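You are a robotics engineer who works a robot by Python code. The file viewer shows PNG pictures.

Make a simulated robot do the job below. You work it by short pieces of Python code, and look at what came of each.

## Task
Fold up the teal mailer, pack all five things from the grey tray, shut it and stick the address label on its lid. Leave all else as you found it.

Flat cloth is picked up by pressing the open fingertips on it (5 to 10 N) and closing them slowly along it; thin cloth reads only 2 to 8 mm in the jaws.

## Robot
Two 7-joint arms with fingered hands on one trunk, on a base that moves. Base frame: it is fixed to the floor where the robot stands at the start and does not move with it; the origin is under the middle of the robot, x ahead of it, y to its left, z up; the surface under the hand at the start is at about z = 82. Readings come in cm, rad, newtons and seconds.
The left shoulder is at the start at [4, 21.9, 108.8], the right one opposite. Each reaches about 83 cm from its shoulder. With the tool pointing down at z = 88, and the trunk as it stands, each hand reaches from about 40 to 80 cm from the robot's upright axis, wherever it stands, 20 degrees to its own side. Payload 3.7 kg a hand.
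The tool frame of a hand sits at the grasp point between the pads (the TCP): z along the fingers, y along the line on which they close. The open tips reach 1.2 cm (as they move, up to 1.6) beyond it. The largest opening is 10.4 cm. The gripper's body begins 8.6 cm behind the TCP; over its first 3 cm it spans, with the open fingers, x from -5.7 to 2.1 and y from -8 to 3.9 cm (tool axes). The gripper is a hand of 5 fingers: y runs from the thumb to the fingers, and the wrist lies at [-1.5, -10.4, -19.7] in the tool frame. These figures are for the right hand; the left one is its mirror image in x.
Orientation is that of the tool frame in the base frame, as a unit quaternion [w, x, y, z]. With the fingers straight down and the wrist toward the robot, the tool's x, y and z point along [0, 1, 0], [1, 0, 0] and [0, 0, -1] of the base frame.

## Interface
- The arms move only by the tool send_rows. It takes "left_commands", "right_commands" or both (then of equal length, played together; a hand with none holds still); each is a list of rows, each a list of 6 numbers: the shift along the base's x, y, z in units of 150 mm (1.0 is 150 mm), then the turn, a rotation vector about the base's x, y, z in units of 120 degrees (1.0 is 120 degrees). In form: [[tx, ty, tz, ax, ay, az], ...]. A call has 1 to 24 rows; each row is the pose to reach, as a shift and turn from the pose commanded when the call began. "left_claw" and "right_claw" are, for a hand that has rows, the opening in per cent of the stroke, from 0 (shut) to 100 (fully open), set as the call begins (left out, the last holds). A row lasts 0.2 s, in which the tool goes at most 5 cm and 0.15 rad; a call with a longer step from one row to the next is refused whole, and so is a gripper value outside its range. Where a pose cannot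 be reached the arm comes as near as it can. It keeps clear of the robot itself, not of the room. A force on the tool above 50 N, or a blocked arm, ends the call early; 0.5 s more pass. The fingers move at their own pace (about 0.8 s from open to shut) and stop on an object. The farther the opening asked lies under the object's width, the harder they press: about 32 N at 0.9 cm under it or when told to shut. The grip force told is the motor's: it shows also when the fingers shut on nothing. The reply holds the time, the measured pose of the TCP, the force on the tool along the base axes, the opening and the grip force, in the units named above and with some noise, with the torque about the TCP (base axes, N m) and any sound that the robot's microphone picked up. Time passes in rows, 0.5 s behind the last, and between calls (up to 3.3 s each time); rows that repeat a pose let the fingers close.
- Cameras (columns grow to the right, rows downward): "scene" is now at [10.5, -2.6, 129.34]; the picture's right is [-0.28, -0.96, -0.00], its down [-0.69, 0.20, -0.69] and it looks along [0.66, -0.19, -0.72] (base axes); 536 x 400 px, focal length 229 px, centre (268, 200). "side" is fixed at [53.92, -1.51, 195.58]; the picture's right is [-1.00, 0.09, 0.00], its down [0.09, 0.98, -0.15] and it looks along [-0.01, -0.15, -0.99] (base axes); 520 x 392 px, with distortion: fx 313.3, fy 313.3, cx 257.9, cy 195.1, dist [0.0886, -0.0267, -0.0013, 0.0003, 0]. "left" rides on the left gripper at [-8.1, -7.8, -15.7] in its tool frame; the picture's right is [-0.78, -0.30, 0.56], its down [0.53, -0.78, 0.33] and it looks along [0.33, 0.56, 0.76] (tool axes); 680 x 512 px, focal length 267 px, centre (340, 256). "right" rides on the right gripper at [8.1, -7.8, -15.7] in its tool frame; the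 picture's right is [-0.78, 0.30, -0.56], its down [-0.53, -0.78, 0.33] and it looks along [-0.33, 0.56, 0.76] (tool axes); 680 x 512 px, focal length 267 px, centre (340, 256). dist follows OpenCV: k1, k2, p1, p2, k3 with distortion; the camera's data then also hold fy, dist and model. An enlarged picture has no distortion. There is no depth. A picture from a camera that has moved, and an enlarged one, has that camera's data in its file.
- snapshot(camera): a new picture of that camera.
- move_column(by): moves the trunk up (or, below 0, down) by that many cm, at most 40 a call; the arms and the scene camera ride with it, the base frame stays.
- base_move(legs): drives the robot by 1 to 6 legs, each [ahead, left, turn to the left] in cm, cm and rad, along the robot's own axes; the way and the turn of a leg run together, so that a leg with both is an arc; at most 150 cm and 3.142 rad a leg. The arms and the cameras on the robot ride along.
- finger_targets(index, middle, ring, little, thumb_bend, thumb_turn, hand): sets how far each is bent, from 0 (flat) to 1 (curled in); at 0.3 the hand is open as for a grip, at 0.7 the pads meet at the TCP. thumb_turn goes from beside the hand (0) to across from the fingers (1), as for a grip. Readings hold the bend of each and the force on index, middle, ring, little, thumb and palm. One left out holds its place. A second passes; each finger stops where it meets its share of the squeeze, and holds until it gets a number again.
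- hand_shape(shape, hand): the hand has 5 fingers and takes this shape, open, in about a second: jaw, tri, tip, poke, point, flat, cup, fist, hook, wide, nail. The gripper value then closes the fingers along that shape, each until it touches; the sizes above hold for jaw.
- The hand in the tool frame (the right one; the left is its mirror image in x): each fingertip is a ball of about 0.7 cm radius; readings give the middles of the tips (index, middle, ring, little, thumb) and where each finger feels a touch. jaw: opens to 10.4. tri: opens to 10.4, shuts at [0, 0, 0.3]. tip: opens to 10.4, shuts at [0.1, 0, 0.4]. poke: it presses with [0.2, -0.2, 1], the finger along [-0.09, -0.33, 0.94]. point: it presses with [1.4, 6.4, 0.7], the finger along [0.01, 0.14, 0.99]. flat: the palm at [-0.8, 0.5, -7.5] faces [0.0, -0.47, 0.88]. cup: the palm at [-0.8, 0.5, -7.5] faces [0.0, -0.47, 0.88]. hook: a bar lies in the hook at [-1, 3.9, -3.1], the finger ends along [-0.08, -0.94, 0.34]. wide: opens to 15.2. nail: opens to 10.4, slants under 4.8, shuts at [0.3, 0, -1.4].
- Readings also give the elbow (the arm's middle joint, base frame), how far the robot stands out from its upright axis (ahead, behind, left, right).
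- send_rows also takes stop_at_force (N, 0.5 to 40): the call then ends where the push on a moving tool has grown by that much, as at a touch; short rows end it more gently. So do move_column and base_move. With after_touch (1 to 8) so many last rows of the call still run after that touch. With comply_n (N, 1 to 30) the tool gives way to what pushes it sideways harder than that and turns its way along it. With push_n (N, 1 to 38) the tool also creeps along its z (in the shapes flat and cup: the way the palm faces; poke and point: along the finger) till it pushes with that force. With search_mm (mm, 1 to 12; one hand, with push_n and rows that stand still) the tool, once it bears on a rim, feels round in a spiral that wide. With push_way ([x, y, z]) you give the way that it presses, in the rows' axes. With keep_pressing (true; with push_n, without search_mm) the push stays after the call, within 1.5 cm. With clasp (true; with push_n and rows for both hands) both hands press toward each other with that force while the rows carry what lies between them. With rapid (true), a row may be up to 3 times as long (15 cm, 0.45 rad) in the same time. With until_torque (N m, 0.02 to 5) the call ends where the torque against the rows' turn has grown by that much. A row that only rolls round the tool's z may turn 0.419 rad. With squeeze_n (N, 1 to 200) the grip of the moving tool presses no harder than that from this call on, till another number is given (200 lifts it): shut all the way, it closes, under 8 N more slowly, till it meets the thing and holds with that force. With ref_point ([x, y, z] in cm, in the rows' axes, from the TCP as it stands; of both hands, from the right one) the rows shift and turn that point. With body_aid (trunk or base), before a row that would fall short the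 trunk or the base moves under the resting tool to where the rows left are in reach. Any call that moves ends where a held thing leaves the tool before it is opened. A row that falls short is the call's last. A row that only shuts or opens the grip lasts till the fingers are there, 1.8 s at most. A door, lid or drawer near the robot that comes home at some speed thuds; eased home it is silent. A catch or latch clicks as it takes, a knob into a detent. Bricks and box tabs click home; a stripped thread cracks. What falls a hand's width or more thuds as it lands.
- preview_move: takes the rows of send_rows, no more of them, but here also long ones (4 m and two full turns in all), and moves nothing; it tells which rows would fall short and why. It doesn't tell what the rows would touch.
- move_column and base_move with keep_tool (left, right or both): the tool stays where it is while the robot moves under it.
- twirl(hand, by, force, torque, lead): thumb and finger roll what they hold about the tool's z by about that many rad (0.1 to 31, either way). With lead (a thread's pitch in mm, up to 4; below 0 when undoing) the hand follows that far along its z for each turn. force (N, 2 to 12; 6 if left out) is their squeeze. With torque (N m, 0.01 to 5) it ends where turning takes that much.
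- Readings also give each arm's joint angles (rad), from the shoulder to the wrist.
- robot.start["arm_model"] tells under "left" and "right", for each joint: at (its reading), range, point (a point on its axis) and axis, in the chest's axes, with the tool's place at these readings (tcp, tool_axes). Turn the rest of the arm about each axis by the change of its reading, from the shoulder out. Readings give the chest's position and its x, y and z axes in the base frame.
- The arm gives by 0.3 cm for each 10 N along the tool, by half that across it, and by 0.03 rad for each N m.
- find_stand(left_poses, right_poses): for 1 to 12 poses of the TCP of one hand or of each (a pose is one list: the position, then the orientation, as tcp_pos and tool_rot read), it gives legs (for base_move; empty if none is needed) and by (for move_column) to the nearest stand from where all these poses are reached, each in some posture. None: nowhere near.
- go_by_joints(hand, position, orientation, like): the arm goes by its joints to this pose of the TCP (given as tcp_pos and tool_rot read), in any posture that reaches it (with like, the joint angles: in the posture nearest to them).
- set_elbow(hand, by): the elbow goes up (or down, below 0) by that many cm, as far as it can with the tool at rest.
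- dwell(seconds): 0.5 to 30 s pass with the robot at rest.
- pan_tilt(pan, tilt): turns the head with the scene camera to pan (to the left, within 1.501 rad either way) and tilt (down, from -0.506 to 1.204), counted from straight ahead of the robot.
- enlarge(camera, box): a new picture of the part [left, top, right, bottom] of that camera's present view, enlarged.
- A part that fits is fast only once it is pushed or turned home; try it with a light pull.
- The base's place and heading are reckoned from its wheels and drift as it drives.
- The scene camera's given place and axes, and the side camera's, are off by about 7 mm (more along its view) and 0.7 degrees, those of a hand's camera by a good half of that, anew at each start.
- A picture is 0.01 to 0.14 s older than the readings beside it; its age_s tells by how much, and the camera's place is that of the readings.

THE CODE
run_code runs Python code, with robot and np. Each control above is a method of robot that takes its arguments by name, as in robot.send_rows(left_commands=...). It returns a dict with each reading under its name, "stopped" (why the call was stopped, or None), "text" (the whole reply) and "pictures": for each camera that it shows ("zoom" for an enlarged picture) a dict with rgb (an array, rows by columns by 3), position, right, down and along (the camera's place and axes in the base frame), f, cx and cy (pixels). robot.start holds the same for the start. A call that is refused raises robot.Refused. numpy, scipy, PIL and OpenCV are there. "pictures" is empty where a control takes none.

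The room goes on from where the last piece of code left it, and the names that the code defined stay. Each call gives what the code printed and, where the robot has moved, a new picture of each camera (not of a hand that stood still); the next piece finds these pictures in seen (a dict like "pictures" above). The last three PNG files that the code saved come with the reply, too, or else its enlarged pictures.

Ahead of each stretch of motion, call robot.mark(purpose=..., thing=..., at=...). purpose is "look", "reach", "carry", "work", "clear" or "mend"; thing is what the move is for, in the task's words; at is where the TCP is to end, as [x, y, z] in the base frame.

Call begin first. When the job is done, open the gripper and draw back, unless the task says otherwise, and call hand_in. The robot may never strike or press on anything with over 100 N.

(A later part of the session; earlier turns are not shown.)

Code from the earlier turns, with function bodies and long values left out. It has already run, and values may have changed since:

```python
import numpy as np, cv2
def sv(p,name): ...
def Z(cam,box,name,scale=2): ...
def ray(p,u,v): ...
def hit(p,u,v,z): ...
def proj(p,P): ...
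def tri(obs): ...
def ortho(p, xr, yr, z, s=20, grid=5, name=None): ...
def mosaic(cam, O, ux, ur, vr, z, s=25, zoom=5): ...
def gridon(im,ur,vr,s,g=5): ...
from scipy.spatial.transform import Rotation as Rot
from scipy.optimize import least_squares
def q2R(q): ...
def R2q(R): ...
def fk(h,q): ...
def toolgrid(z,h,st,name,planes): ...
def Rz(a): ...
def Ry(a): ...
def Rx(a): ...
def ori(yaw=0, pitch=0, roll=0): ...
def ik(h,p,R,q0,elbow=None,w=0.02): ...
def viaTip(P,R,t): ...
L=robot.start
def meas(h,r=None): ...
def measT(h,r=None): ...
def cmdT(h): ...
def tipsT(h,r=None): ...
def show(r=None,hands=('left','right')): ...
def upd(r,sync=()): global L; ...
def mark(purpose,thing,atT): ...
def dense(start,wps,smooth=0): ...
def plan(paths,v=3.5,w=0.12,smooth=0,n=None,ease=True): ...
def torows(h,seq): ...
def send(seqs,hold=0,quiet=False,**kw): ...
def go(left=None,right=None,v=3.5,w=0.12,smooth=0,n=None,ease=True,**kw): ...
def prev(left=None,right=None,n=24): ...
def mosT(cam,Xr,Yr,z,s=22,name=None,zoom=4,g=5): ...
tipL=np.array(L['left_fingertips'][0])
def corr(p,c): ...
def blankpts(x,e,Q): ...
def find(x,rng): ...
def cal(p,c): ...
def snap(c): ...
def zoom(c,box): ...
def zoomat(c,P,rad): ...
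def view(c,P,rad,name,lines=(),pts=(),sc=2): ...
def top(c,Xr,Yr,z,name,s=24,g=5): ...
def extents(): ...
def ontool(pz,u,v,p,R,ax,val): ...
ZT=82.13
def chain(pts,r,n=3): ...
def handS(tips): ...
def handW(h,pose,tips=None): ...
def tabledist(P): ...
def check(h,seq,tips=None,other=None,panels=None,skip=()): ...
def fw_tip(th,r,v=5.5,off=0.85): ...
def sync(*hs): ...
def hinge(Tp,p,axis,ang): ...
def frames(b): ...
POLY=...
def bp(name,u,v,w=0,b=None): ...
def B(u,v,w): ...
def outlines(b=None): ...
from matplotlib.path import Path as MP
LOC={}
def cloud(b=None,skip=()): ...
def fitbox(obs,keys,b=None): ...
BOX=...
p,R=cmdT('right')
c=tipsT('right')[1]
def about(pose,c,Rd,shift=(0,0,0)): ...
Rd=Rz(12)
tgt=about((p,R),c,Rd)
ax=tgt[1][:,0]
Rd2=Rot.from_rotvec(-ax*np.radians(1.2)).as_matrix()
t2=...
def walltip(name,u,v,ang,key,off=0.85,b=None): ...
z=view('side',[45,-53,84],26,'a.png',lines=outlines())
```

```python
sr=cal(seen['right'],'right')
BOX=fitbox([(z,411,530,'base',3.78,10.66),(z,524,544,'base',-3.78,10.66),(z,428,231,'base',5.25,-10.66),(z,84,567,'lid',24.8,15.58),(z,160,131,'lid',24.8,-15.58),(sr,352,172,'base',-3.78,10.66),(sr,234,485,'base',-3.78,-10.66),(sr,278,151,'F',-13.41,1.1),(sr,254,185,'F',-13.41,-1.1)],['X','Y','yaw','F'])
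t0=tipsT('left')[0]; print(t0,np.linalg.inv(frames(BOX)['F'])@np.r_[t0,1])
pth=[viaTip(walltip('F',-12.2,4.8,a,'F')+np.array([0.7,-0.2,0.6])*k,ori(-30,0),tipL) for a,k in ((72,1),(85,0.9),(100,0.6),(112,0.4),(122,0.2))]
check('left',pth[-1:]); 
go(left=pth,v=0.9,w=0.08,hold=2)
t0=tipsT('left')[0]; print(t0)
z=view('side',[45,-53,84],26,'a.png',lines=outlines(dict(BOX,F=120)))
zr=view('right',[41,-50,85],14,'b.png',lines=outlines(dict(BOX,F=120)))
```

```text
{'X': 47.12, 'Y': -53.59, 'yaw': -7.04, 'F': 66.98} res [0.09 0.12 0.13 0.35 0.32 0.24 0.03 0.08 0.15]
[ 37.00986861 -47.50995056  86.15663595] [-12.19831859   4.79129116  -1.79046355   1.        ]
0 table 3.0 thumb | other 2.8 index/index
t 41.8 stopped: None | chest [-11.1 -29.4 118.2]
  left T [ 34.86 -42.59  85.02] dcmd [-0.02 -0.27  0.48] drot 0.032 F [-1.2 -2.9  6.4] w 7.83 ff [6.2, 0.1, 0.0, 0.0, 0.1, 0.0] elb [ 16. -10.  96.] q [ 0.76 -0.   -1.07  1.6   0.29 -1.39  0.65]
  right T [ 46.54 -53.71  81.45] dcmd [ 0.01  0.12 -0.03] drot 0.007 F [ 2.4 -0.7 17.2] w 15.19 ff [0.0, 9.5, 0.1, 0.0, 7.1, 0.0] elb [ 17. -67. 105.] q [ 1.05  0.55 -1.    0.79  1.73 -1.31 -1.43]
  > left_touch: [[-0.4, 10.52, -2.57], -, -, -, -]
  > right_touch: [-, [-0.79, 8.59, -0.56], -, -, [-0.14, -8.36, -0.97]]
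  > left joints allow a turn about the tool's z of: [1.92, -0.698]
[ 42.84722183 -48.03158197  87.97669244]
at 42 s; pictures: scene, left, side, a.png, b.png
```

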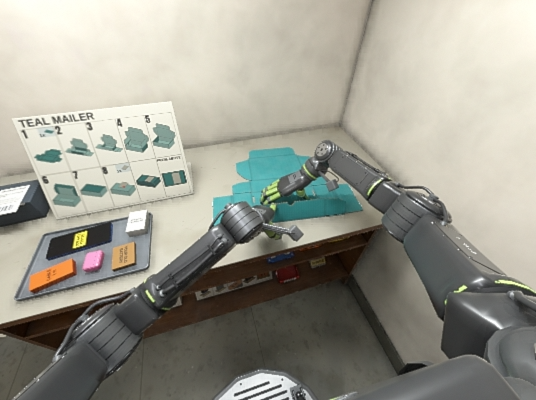

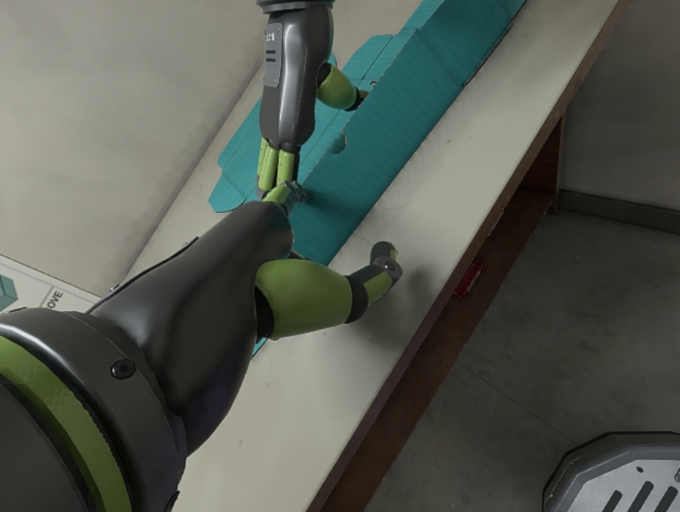

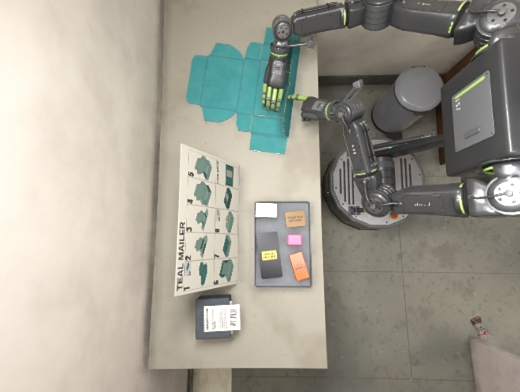

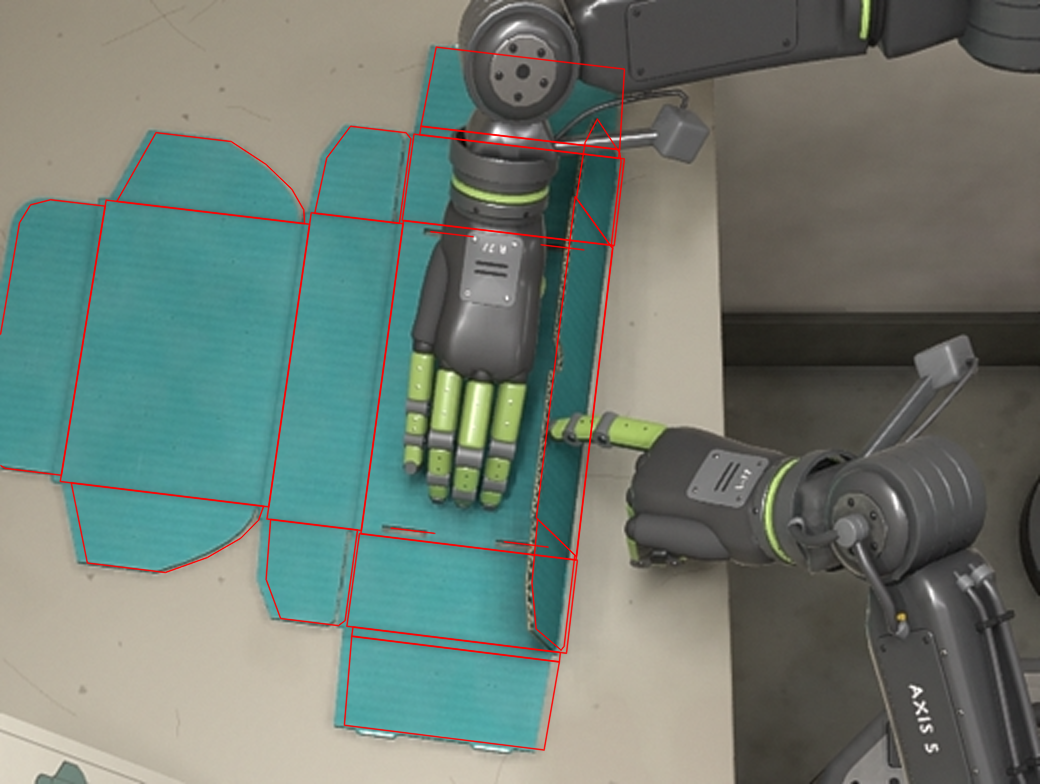

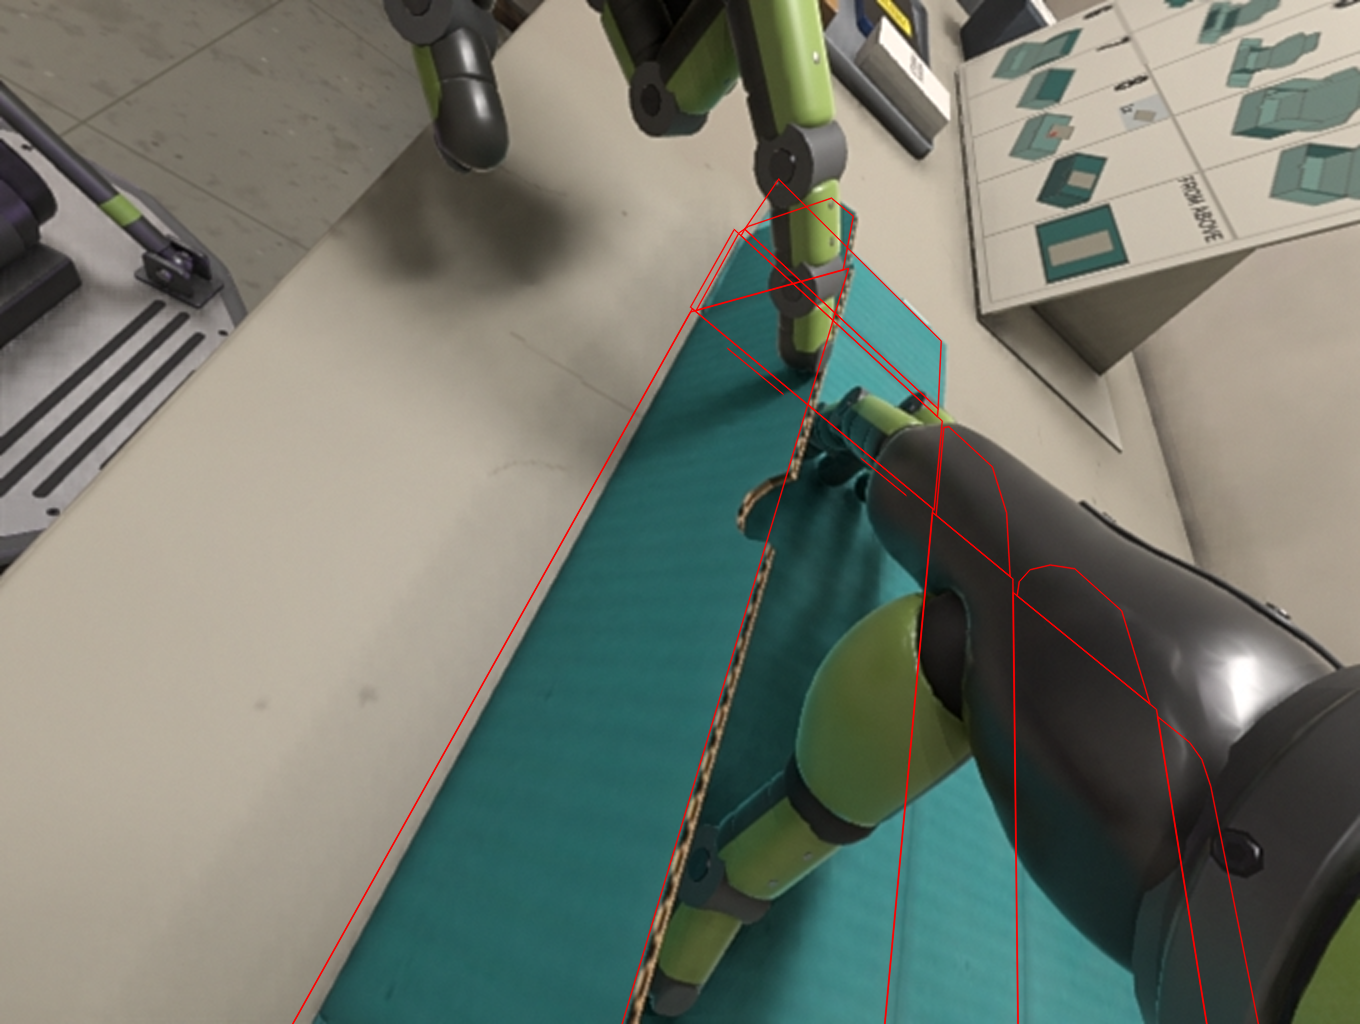

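```python
BOX['X']+=0.25; BOX['yaw']-=0.5
mark('clear','front wall of the teal mailer',[28,-40,87])
go(left=[viaTip(np.array([39.5,-47.2,88.]),ori(-30,0),tipL),viaTip(np.array([35.3,-45.5,88.]),ori(-32,0),tipL)],v=1.6,smooth=0.8)
z=view('side',[45,-53,84],26,'a.png',lines=outlines(dict(BOX,F=90)))
zr=view('right',[41,-50,85],14,'b.png',lines=outlines(dict(BOX,F=90)))
```

```text
t 43.8 stopped: None | chest [-11.1 -29.4 118.1]
  left T [ 27.86 -39.29  85.43] dcmd [ 0.14  0.03 -0.05] drot 0.007 F [ 0.3 -0.6 -0.2] w 7.42 ff [0.0, 0.0, 0.0, 0.0, 0.0, 0.0] elb [13. -6. 94.] q [ 0.66  0.11 -1.13  1.91  0.26 -1.55  0.73]
  right T [ 46.57 -53.69  81.46] dcmd [ 0.04  0.14 -0.02] drot 0.012 F [ 2.6 -1.6 17.1] w 15.19 ff [0.0, 9.6, 0.0, 0.0, 6.9, 0.0] elb [ 17. -67. 105.] q [ 1.05  0.55 -1.    0.79  1.74 -1.31 -1.44]
  > right_touch: [-, [-0.88, 8.73, -0.6], -, -, [0.06, -8.45, -1.01]]
  > left joints allow a turn about the tool's z of: [3.316, -0.873]
at 44 s; pictures: scene, left, side, a.png, b.png
```

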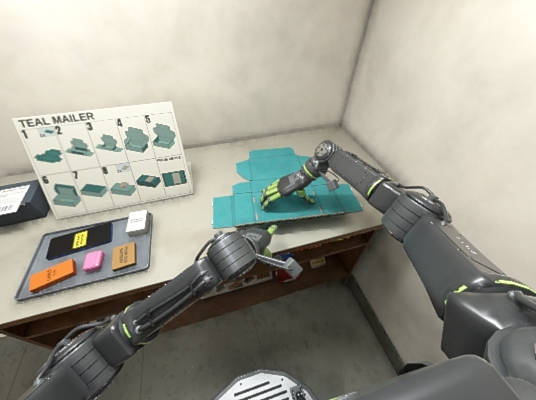

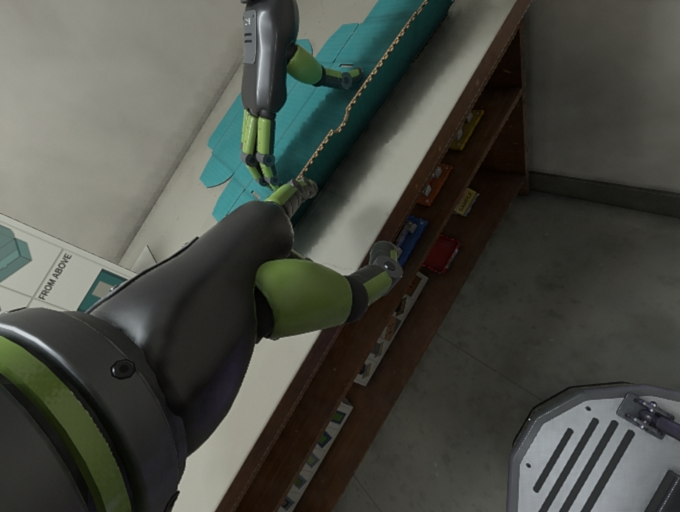

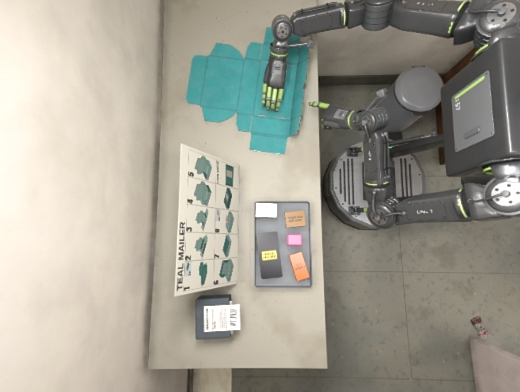

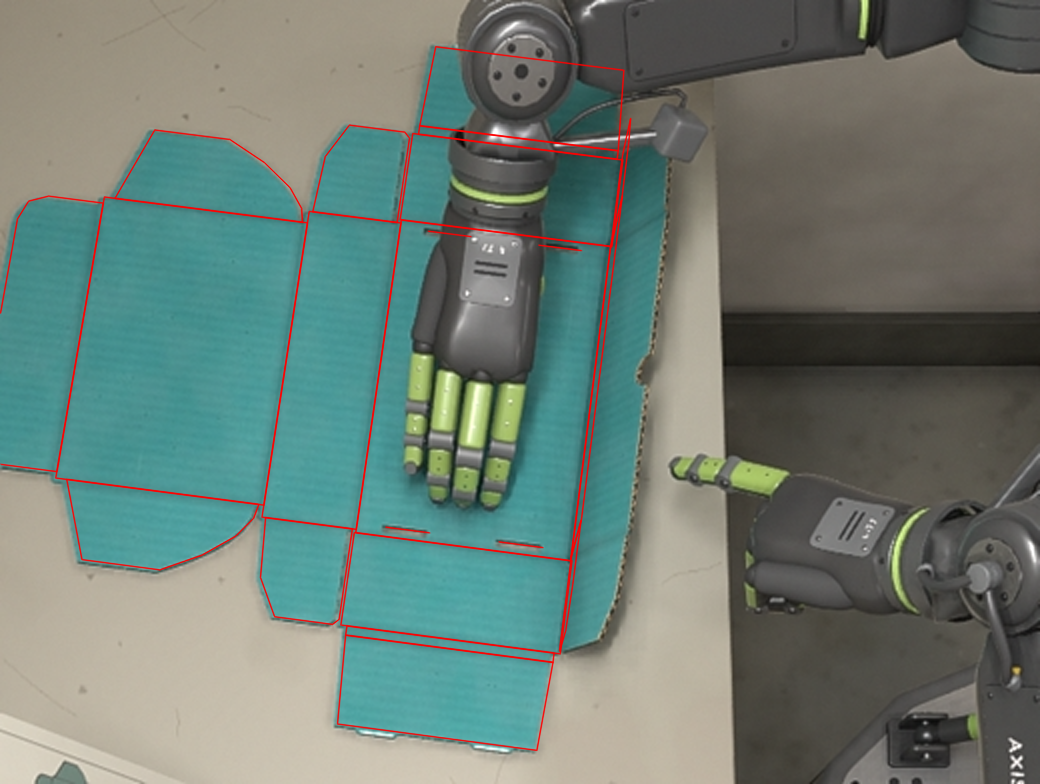

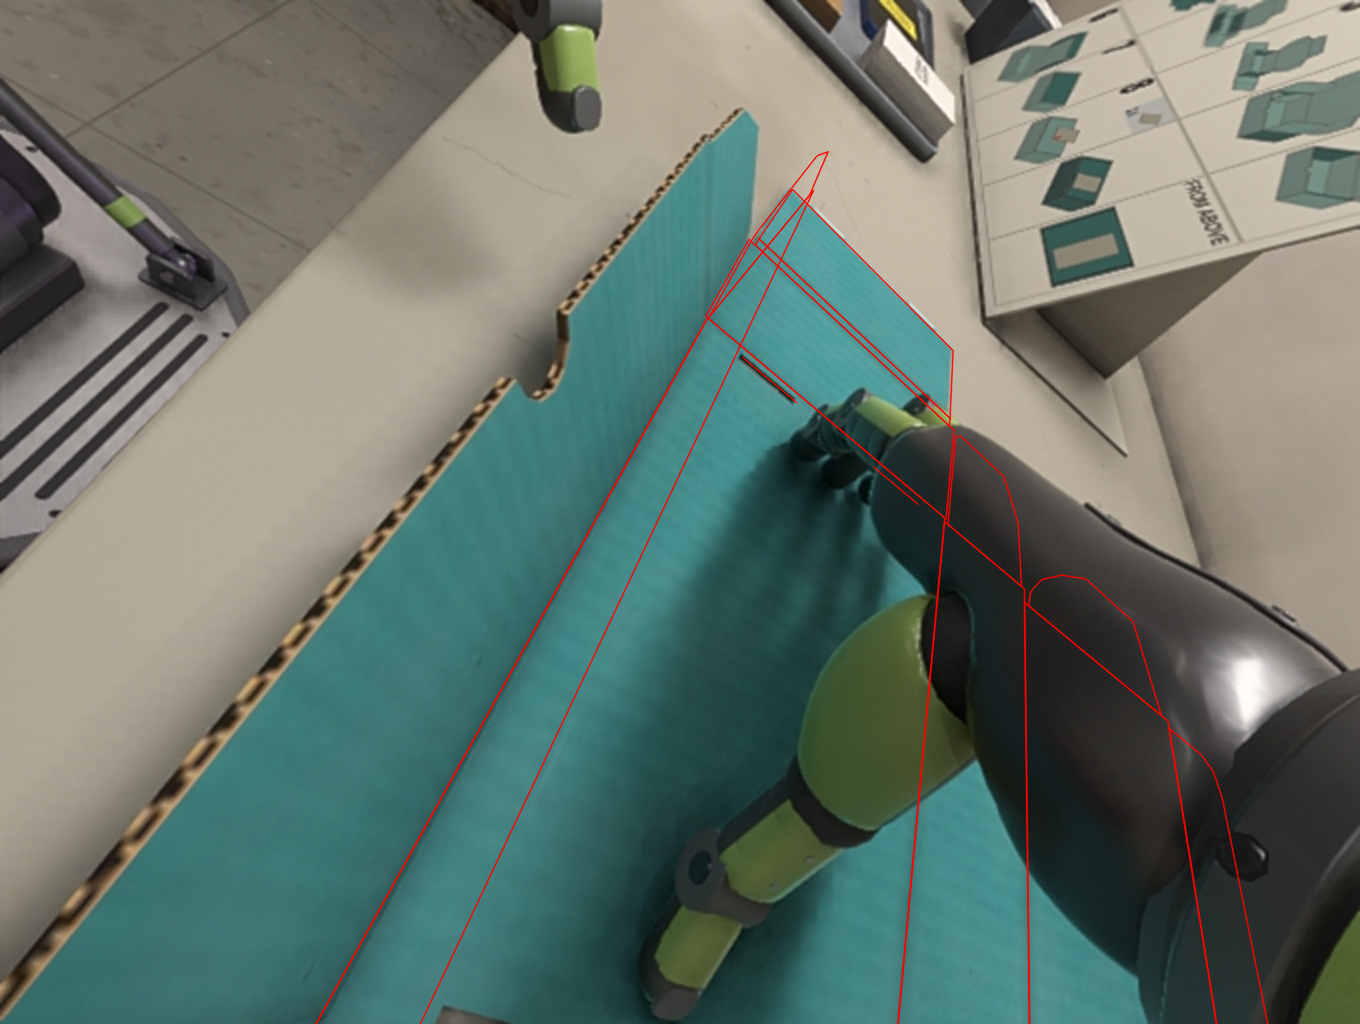

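```python
BOX=fitbox([(z,407,529,'base',3.78,10.66),(z,519,544,'base',-3.78,10.66),(z,425,231,'base',5.25,-10.66),(zr,768,380,'base',-3.78,10.66),(zr,562,313,'F',-13.41,1.1),(zr,512,378,'F',-13.41,-1.1),(z,648,385,'F',-13.41,1.1)],['X','Y','yaw','F'])
mark('work','front wall of the teal mailer',[36,-42,84])
sync('left','right'); p,R=cmdT('right'); d=Rz(BOX['yaw'])@np.array([2.6,0,0])
go(right=[(p+[0,0,1.1],R),(p+d+[0,0,1.1],R),(p+d+[0,0,0.3],R)],v=1.6,smooth=0.5,quiet=True)
send({'right':[cmdT('right')]*3},push_n=16,keep_pressing=True,quiet=True)
pth=[viaTip(walltip('F',-12.0,4.8,a,'F',0.9),ori(-30,pt),tipL) for a,pt in ((62,0),(80,0),(100,0),(115,-3),(130,-6),(140,-8),(150,-10))]
check('left',pth[-2:])
go(left=pth,v=1.2,w=0.08,hold=4)
z=view('side',[45,-53,84],26,'a.png',lines=outlines(dict(BOX,F=145)))
zr=view('right',[42,-50,84],14,'b.png',lines=outlines(dict(BOX,F=145)))
```

```text
{'X': 47.45, 'Y': -53.59, 'yaw': -7.37, 'F': 57.29} res [0.08 0.07 0.07 0.09 0.06 0.06 0.08]
0 table 3.2 thumb | other 3.2 index/index
1 table 2.6 index | other 2.7 index/index
t 49.5 stopped: None | chest [-11.2 -29.4 118.3]
  left T [ 36.39 -42.29  84.94] dcmd [-0.23  0.05  0.32] drot 0.024 F [-7.   2.4  4.5] w 7.6 ff [8.5, 0.1, 0.0, 0.1, 0.0, 0.0] elb [ 19. -11.  99.] q [ 0.92 -0.06 -1.11  1.38  0.51 -1.44  0.63]
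  right T [ 48.99 -54.08  81.55] dcmd [0.18 0.09 0.29] drot 0.007 F [ 0.3 -0.4 15.4] w 15.19 ff [0.0, 9.0, 0.0, 0.0, 6.3, 0.0] elb [ 20. -62. 108.] q [ 1.15  0.4  -0.99  0.44  1.72 -1.36 -1.6 ]
  > left_touch: [[-0.82, 10.55, -2.66], -, -, -, -]
  > right_touch: [-, [-0.95, 8.83, -0.63], -, -, [0.07, -8.39, -1.01]]
  > left joints allow a turn about the tool's z of: [1.396, -0.873]
at 50 s; pictures: scene, right, left, side, a.png, b.png
```

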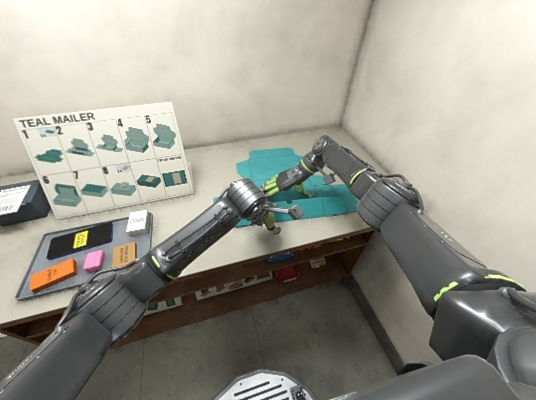

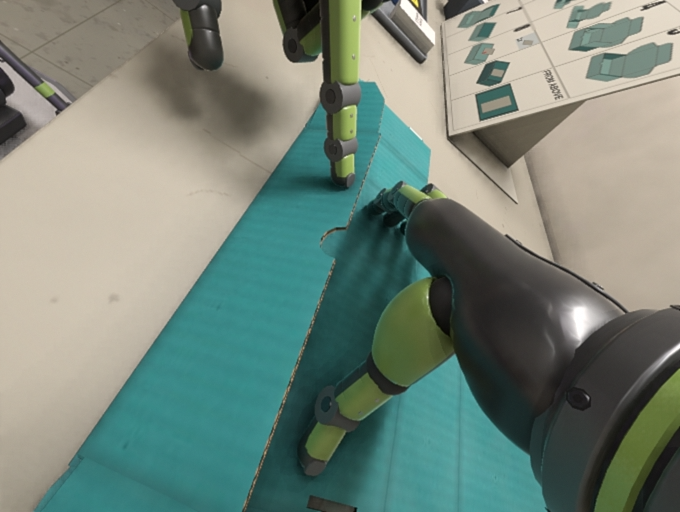

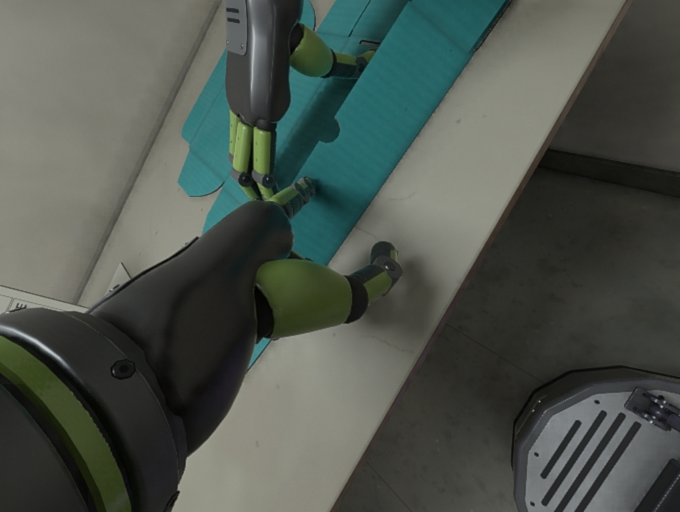

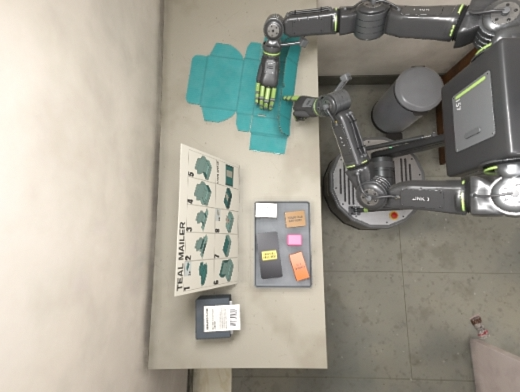

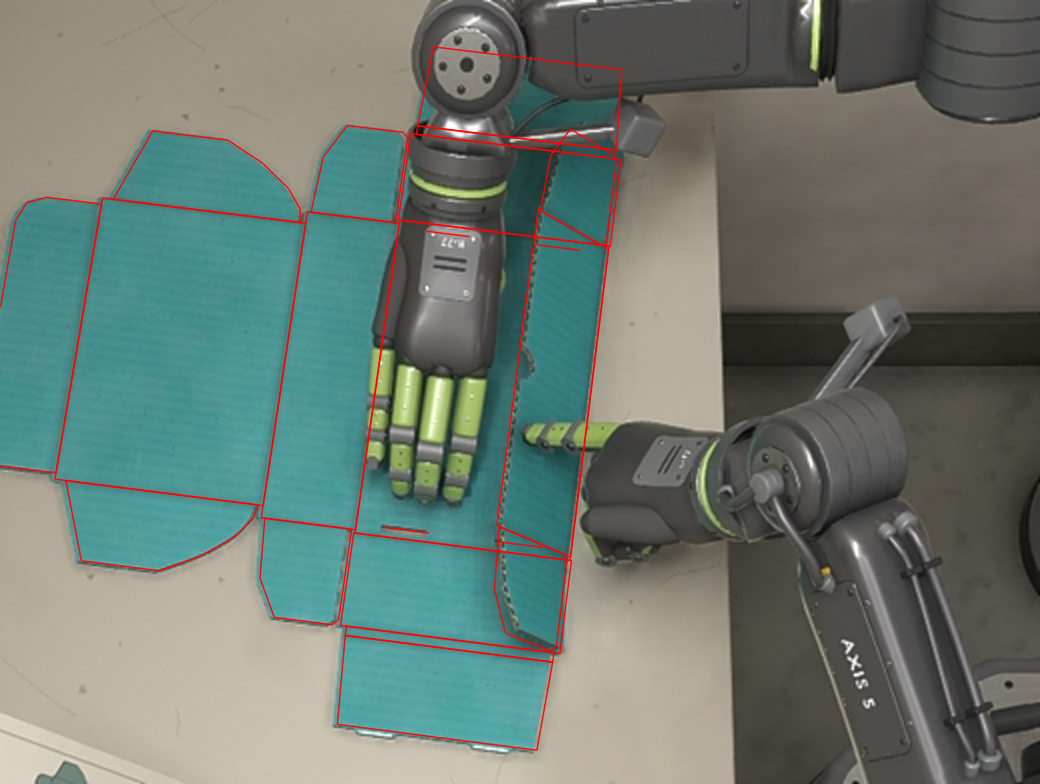

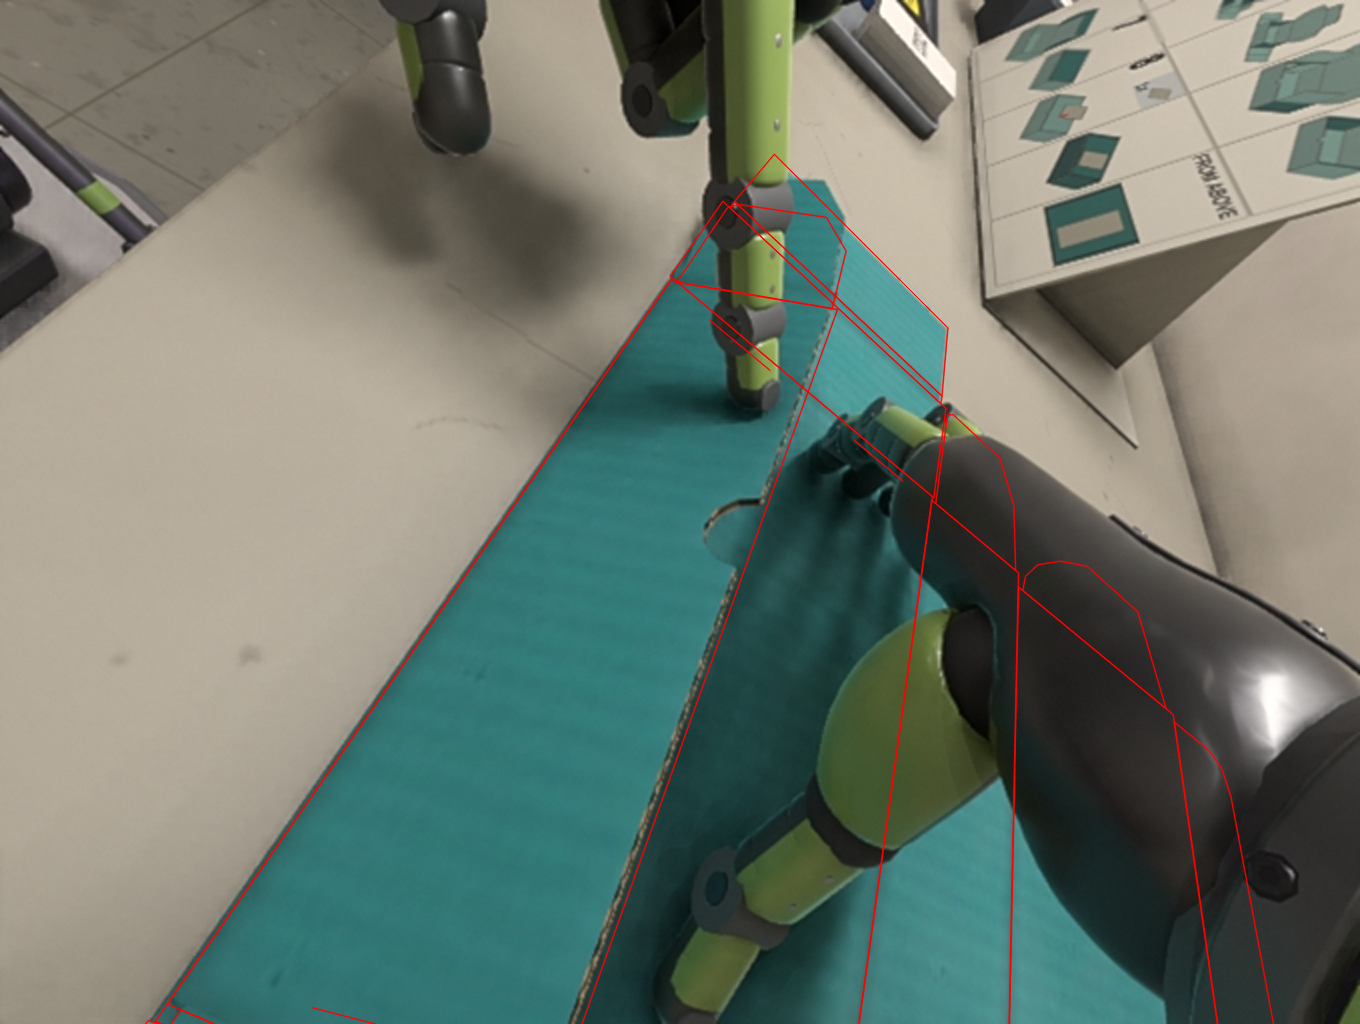

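```python
mark('clear','front wall of the teal mailer',[28,-33,89])
pth=[viaTip(walltip('F',-12.2,4.8,a,'F',1.0),ori(-30,pt),tipL) for a,pt in ((125,-6),(100,-3))]+[viaTip(np.array([36.5,-42,90.]),ori(-40,0),tipL)]
go(left=pth,v=2,smooth=0.8)
z=view('side',[45,-53,84],26,'a.png',lines=outlines(dict(BOX,F=80)))
zr=view('right',[42,-50,84],14,'b.png',lines=outlines(dict(BOX,F=80)))
```

```text
t 52.0 stopped: None | chest [-11.  -29.3 118.2]
  left T [ 29.79 -34.93  87.39] dcmd [-0.06 -0.11 -0.09] drot 0.005 F [0.2 0.2 0.2] w 7.43 ff [0.0, 0.1, 0.1, 0.0, 0.0, 0.1] elb [16.  0. 98.] q [ 0.82  0.3  -1.16  1.97  0.53 -1.42  0.65]
  right T [ 49.01 -54.18  81.48] dcmd [ 0.2  -0.01  0.22] drot 0.005 F [ 0.3  0.7 16.1] w 15.2 ff [0.0, 9.7, 0.1, 0.1, 6.9, 0.0] elb [ 21. -62. 107.] q [ 1.15  0.4  -0.99  0.45  1.72 -1.36 -1.6 ]
  > right_touch: [-, [-0.93, 8.7, -0.68], -, -, [-0.05, -8.46, -1.05]]
  > left joints allow a turn about the tool's z of: [3.491, -0.873]
at 52 s; pictures: scene, left, side, a.png, b.png
```

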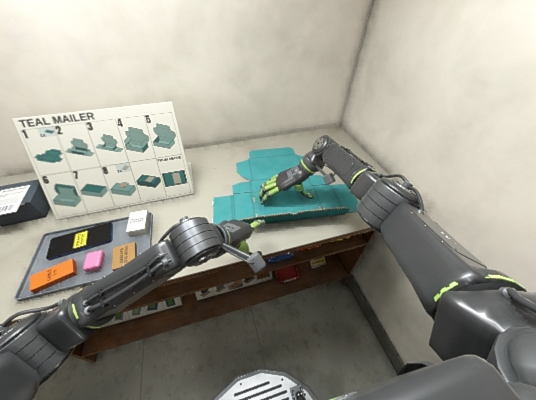

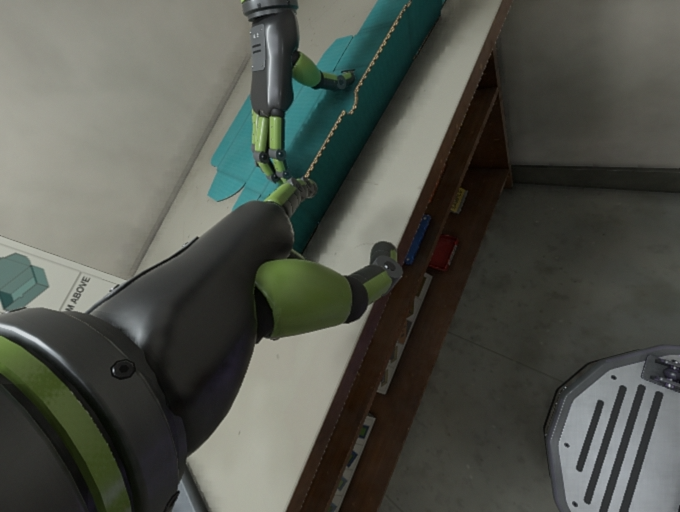

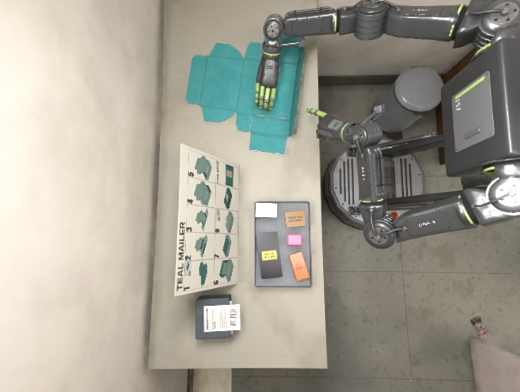

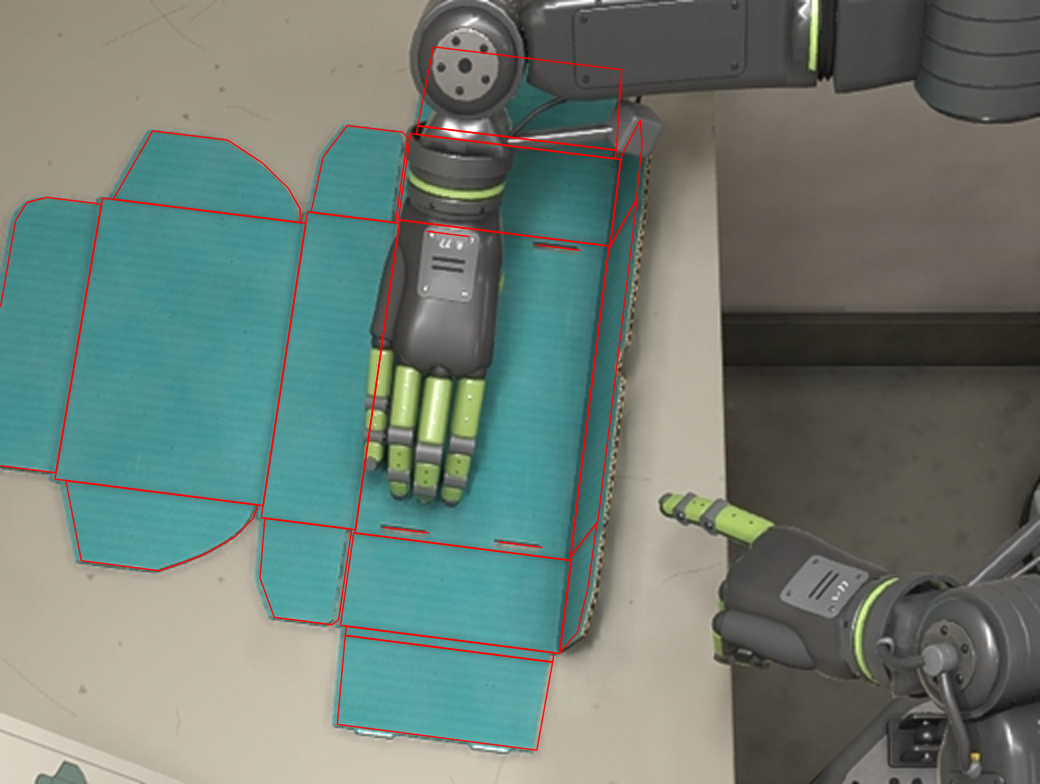

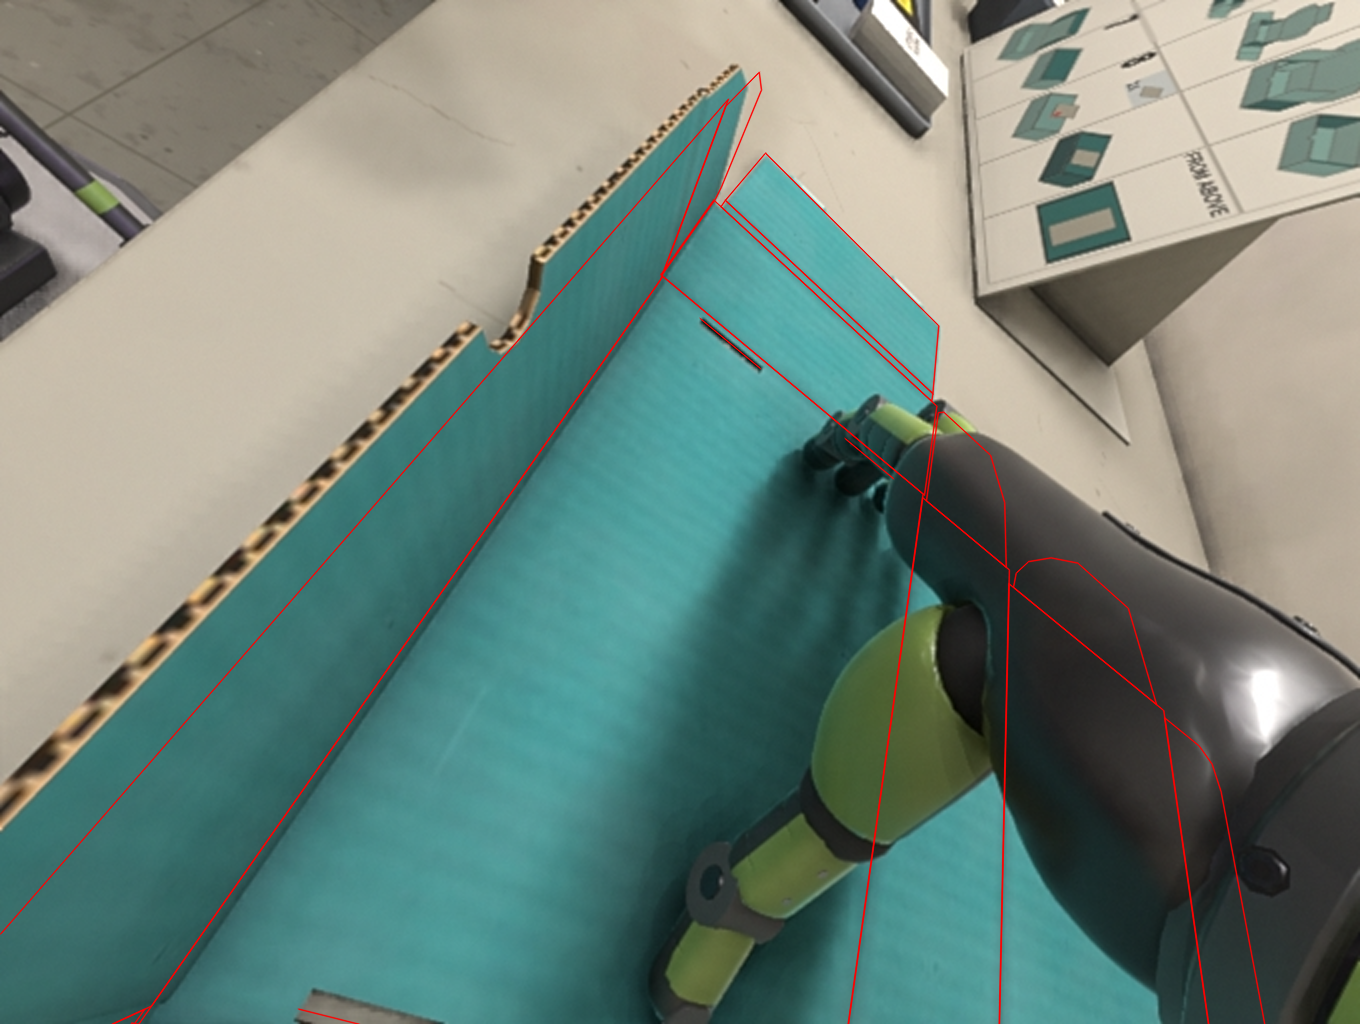

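```python
BOX=fitbox([(z,404,528,'base',3.78,10.66),(z,518,544,'base',-3.78,10.66),(z,556,247,'base',-3.78,-10.66),(zr,731,346,'base',-3.78,10.66),(zr,538,260,'F',-13.41,1.1),(zr,475,324,'F',-13.41,-1.1)],['X','Y','yaw','F'])
G=bp('F',-11.2,0.6); Rg=ori(BOX['yaw'],10); print(G)
mark('reach','front wall of the teal mailer',G)
upd(robot.finger_targets(hand='left',thumb_bend=0.95,thumb_turn=0.92))
sync('left','right'); p,R=cmdT('right')
pr=[(p+[-1,0,6.5],R),(G+[1.5,-1,9.5],ori(35,4)),(G+[-1.0,0,6.0],Rg)]
pl=[viaTip(np.array([37,-27,95.]),ori(-58,0),tipL),viaTip(np.array([46,-15,94.]),ori(-75,0),tipL)]
s=plan({'left':pl,'right':pr},smooth=2)
check('right',s['right'][::2],other=s['left'][::2],panels=cloud())
send(s,right_claw=38)
print(L['left_fingertips'],L['right_fingertips'])
```

```text
{'X': 47.56, 'Y': -53.65, 'yaw': -7.45, 'F': 72.77} res [0.08 0.02 0.03 0.07 0.   0.03]
[ 39.3517211  -51.97210246  86.07862119]
0 table 1.9 thumb | other 12.5 index/index | 1.8 thumb/base, 1.9 middle/base, 2.0 index/base
1 table 7.3 thumb | other 13.3 index/index | 7.2 thumb/base, 7.3 middle/base, 7.4 thumb/F
2 table 9.3 thumb | other 15.8 index/index | 4.8 thumb/F, 5.5 thumb/eFR, 9.1 index/F
3 table 11.4 thumb | other 19.3 index/index | 5.4 thumb/F, 6.5 thumb/eFR, 10.1 index/F
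4 table 13.4 thumb | other 22.7 index/index | 8.1 thumb/F, 9.6 thumb/eFR, 11.3 index/F
5 table 12.4 thumb | other 26.2 index/index | 8.5 thumb/F, 10.8 thumb/eFR, 11.1 index/F
6 table 11.0 thumb | other 30.2 index/index | 8.7 thumb/F, 10.4 index/F, 10.8 middle/F
7 table 9.7 thumb | other 31.5 body/index | 9.0 thumb/F, 9.5 index/F, 9.6 middle/F
t 56.7 stopped: None | chest [-10.9 -29.3 118.2]
  left T [44.64 -5.14 91.52] dcmd [-0.03  0.17  0.04] drot 0.004 F [ 0.6 -0.8  0.3] w 5.04 ff [0.0, 0.0, 0.1, 0.1, 0.1, 0.0] elb [ 15.  13. 107.] q [ 1.04  0.74 -0.83  1.23  1.62 -1.39 -1.  ]
  right T [ 38.02 -52.    91.21] dcmd [0. 0. 0.] drot 0.000 F [-0.   0.3  0.2] w 5.71 ff [0.0, 0.0, 0.0, 0.0, 0.0, 0.0] elb [  8. -76. 105.] q [ 0.82  0.94 -1.    2.14  0.44 -1.39  1.18]
  > left joints allow a turn about the tool's z of: [1.047, -4.014]
  > right joints allow a turn about the tool's z of: [1.745, -4.014]
[[-1.29, 9.54, -2.49], [0.98, -0.7, -5.71], [2.51, -1.0, -6.29], [3.63, -0.79, -6.67], [-1.43, 3.18, -2.56]] [[0.61, 3.63, 0.41], [-1.08, 3.55, 0.44], [-2.71, 3.63, 0.03], [-4.2, 3.83, -1.26], [-0.03, -3.65, 0.37]]
at 57 s; pictures: scene, right, left, side
```

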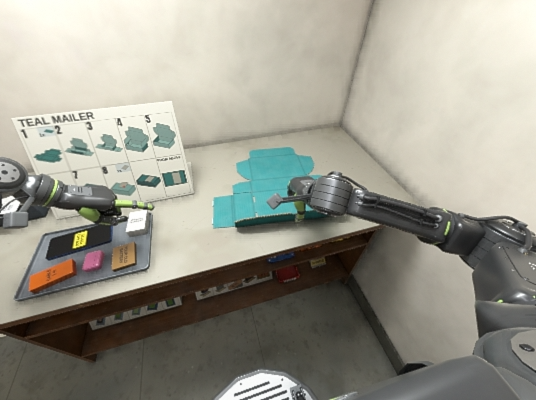

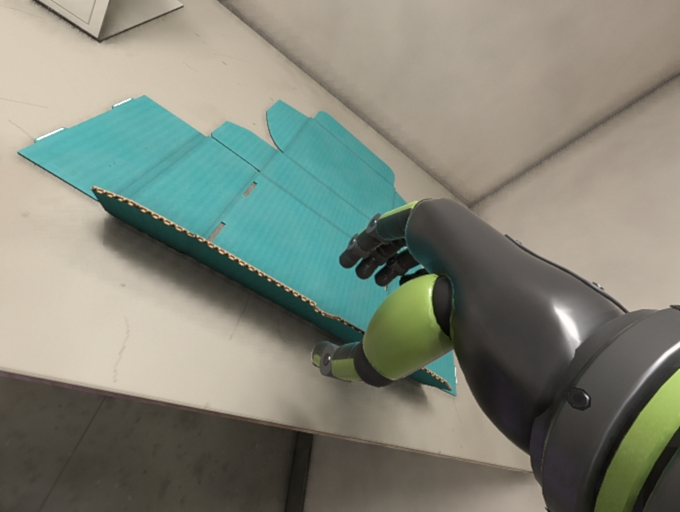

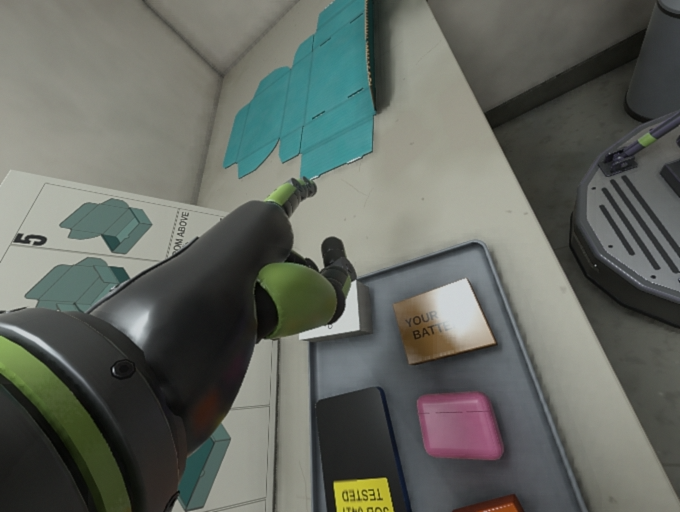

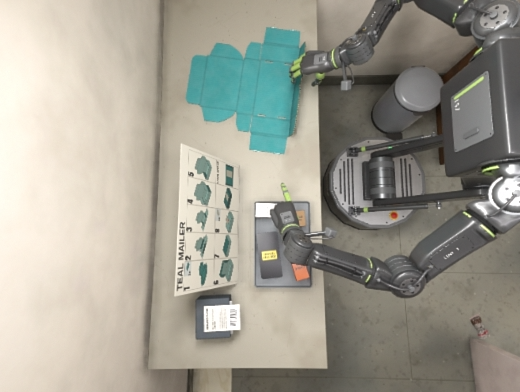

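```python
tipL=np.array([-1.25,9.6,-2.5]); tipR=tipL*[-1,1,1]
sync('left','right')
go(right=[(G,Rg)],v=1.8,right_claw=25,quiet=True)
send({'right':[cmdT('right')]*3},right_claw=0,squeeze_n=22)
print(L['right_gripper_force'],L['right_fingertips'])
G2=np.array([32.9,-42.4,101.2])
prev(right=[(G2,ori(0,-10)),(np.array([28.4,-42.4,86.1]),ori(0,0))])
zr=view('right',G,9,'b.png',lines=outlines())
```

```text
t 60.7 stopped: None | chest [-10.9 -29.2 118.2]
  left T [44.61 -5.14 91.47] dcmd [-0.03 -0.   -0.05] drot 0.000 F [-0.2  0.1  0. ] w 5.04 ff [0.0, 0.0, 0.0, 0.1, 0.0, 0.1] elb [ 15.  13. 107.] q [ 1.04  0.74 -0.83  1.23  1.62 -1.39 -1.  ]
  right T [ 39.39 -51.85  86.13] dcmd [0.04 0.12 0.05] drot 0.006 F [0.1 0.9 4.1] w 0.0 ff [15.5, 4.2, 3.7, 0.0, 21.6, 0.1] elb [  8. -75. 103.] q [ 0.74  0.89 -1.04  2.03  0.31 -1.28  1.2 ]
  > right_touch: [[0.69, -0.2, 0.49], [-1.03, -0.27, 0.47], [-2.82, -0.24, 0.19], -, [-0.03, -0.58, 0.2]]
  > right joints allow a turn about the tool's z of: [1.92, -4.014]
22.3 [[0.71, 0.19, 0.39], [-1.04, 0.29, 0.4], [-2.89, 0.26, 0.1], [-4.28, 0.1, -1.21], [-0.02, -1.03, 0.28]]
every row is in reach
right fingertips at the last pose, as now bent (base frame): [[24.7, -44.1, 85.6], [24.7, -45.9, 85.6], [24.4, -47.6, 85.9], [24.2, -49.1, 87.2], [23.5, -44.7, 85.7]]
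at 61 s; pictures: scene, right, side, b.png
```

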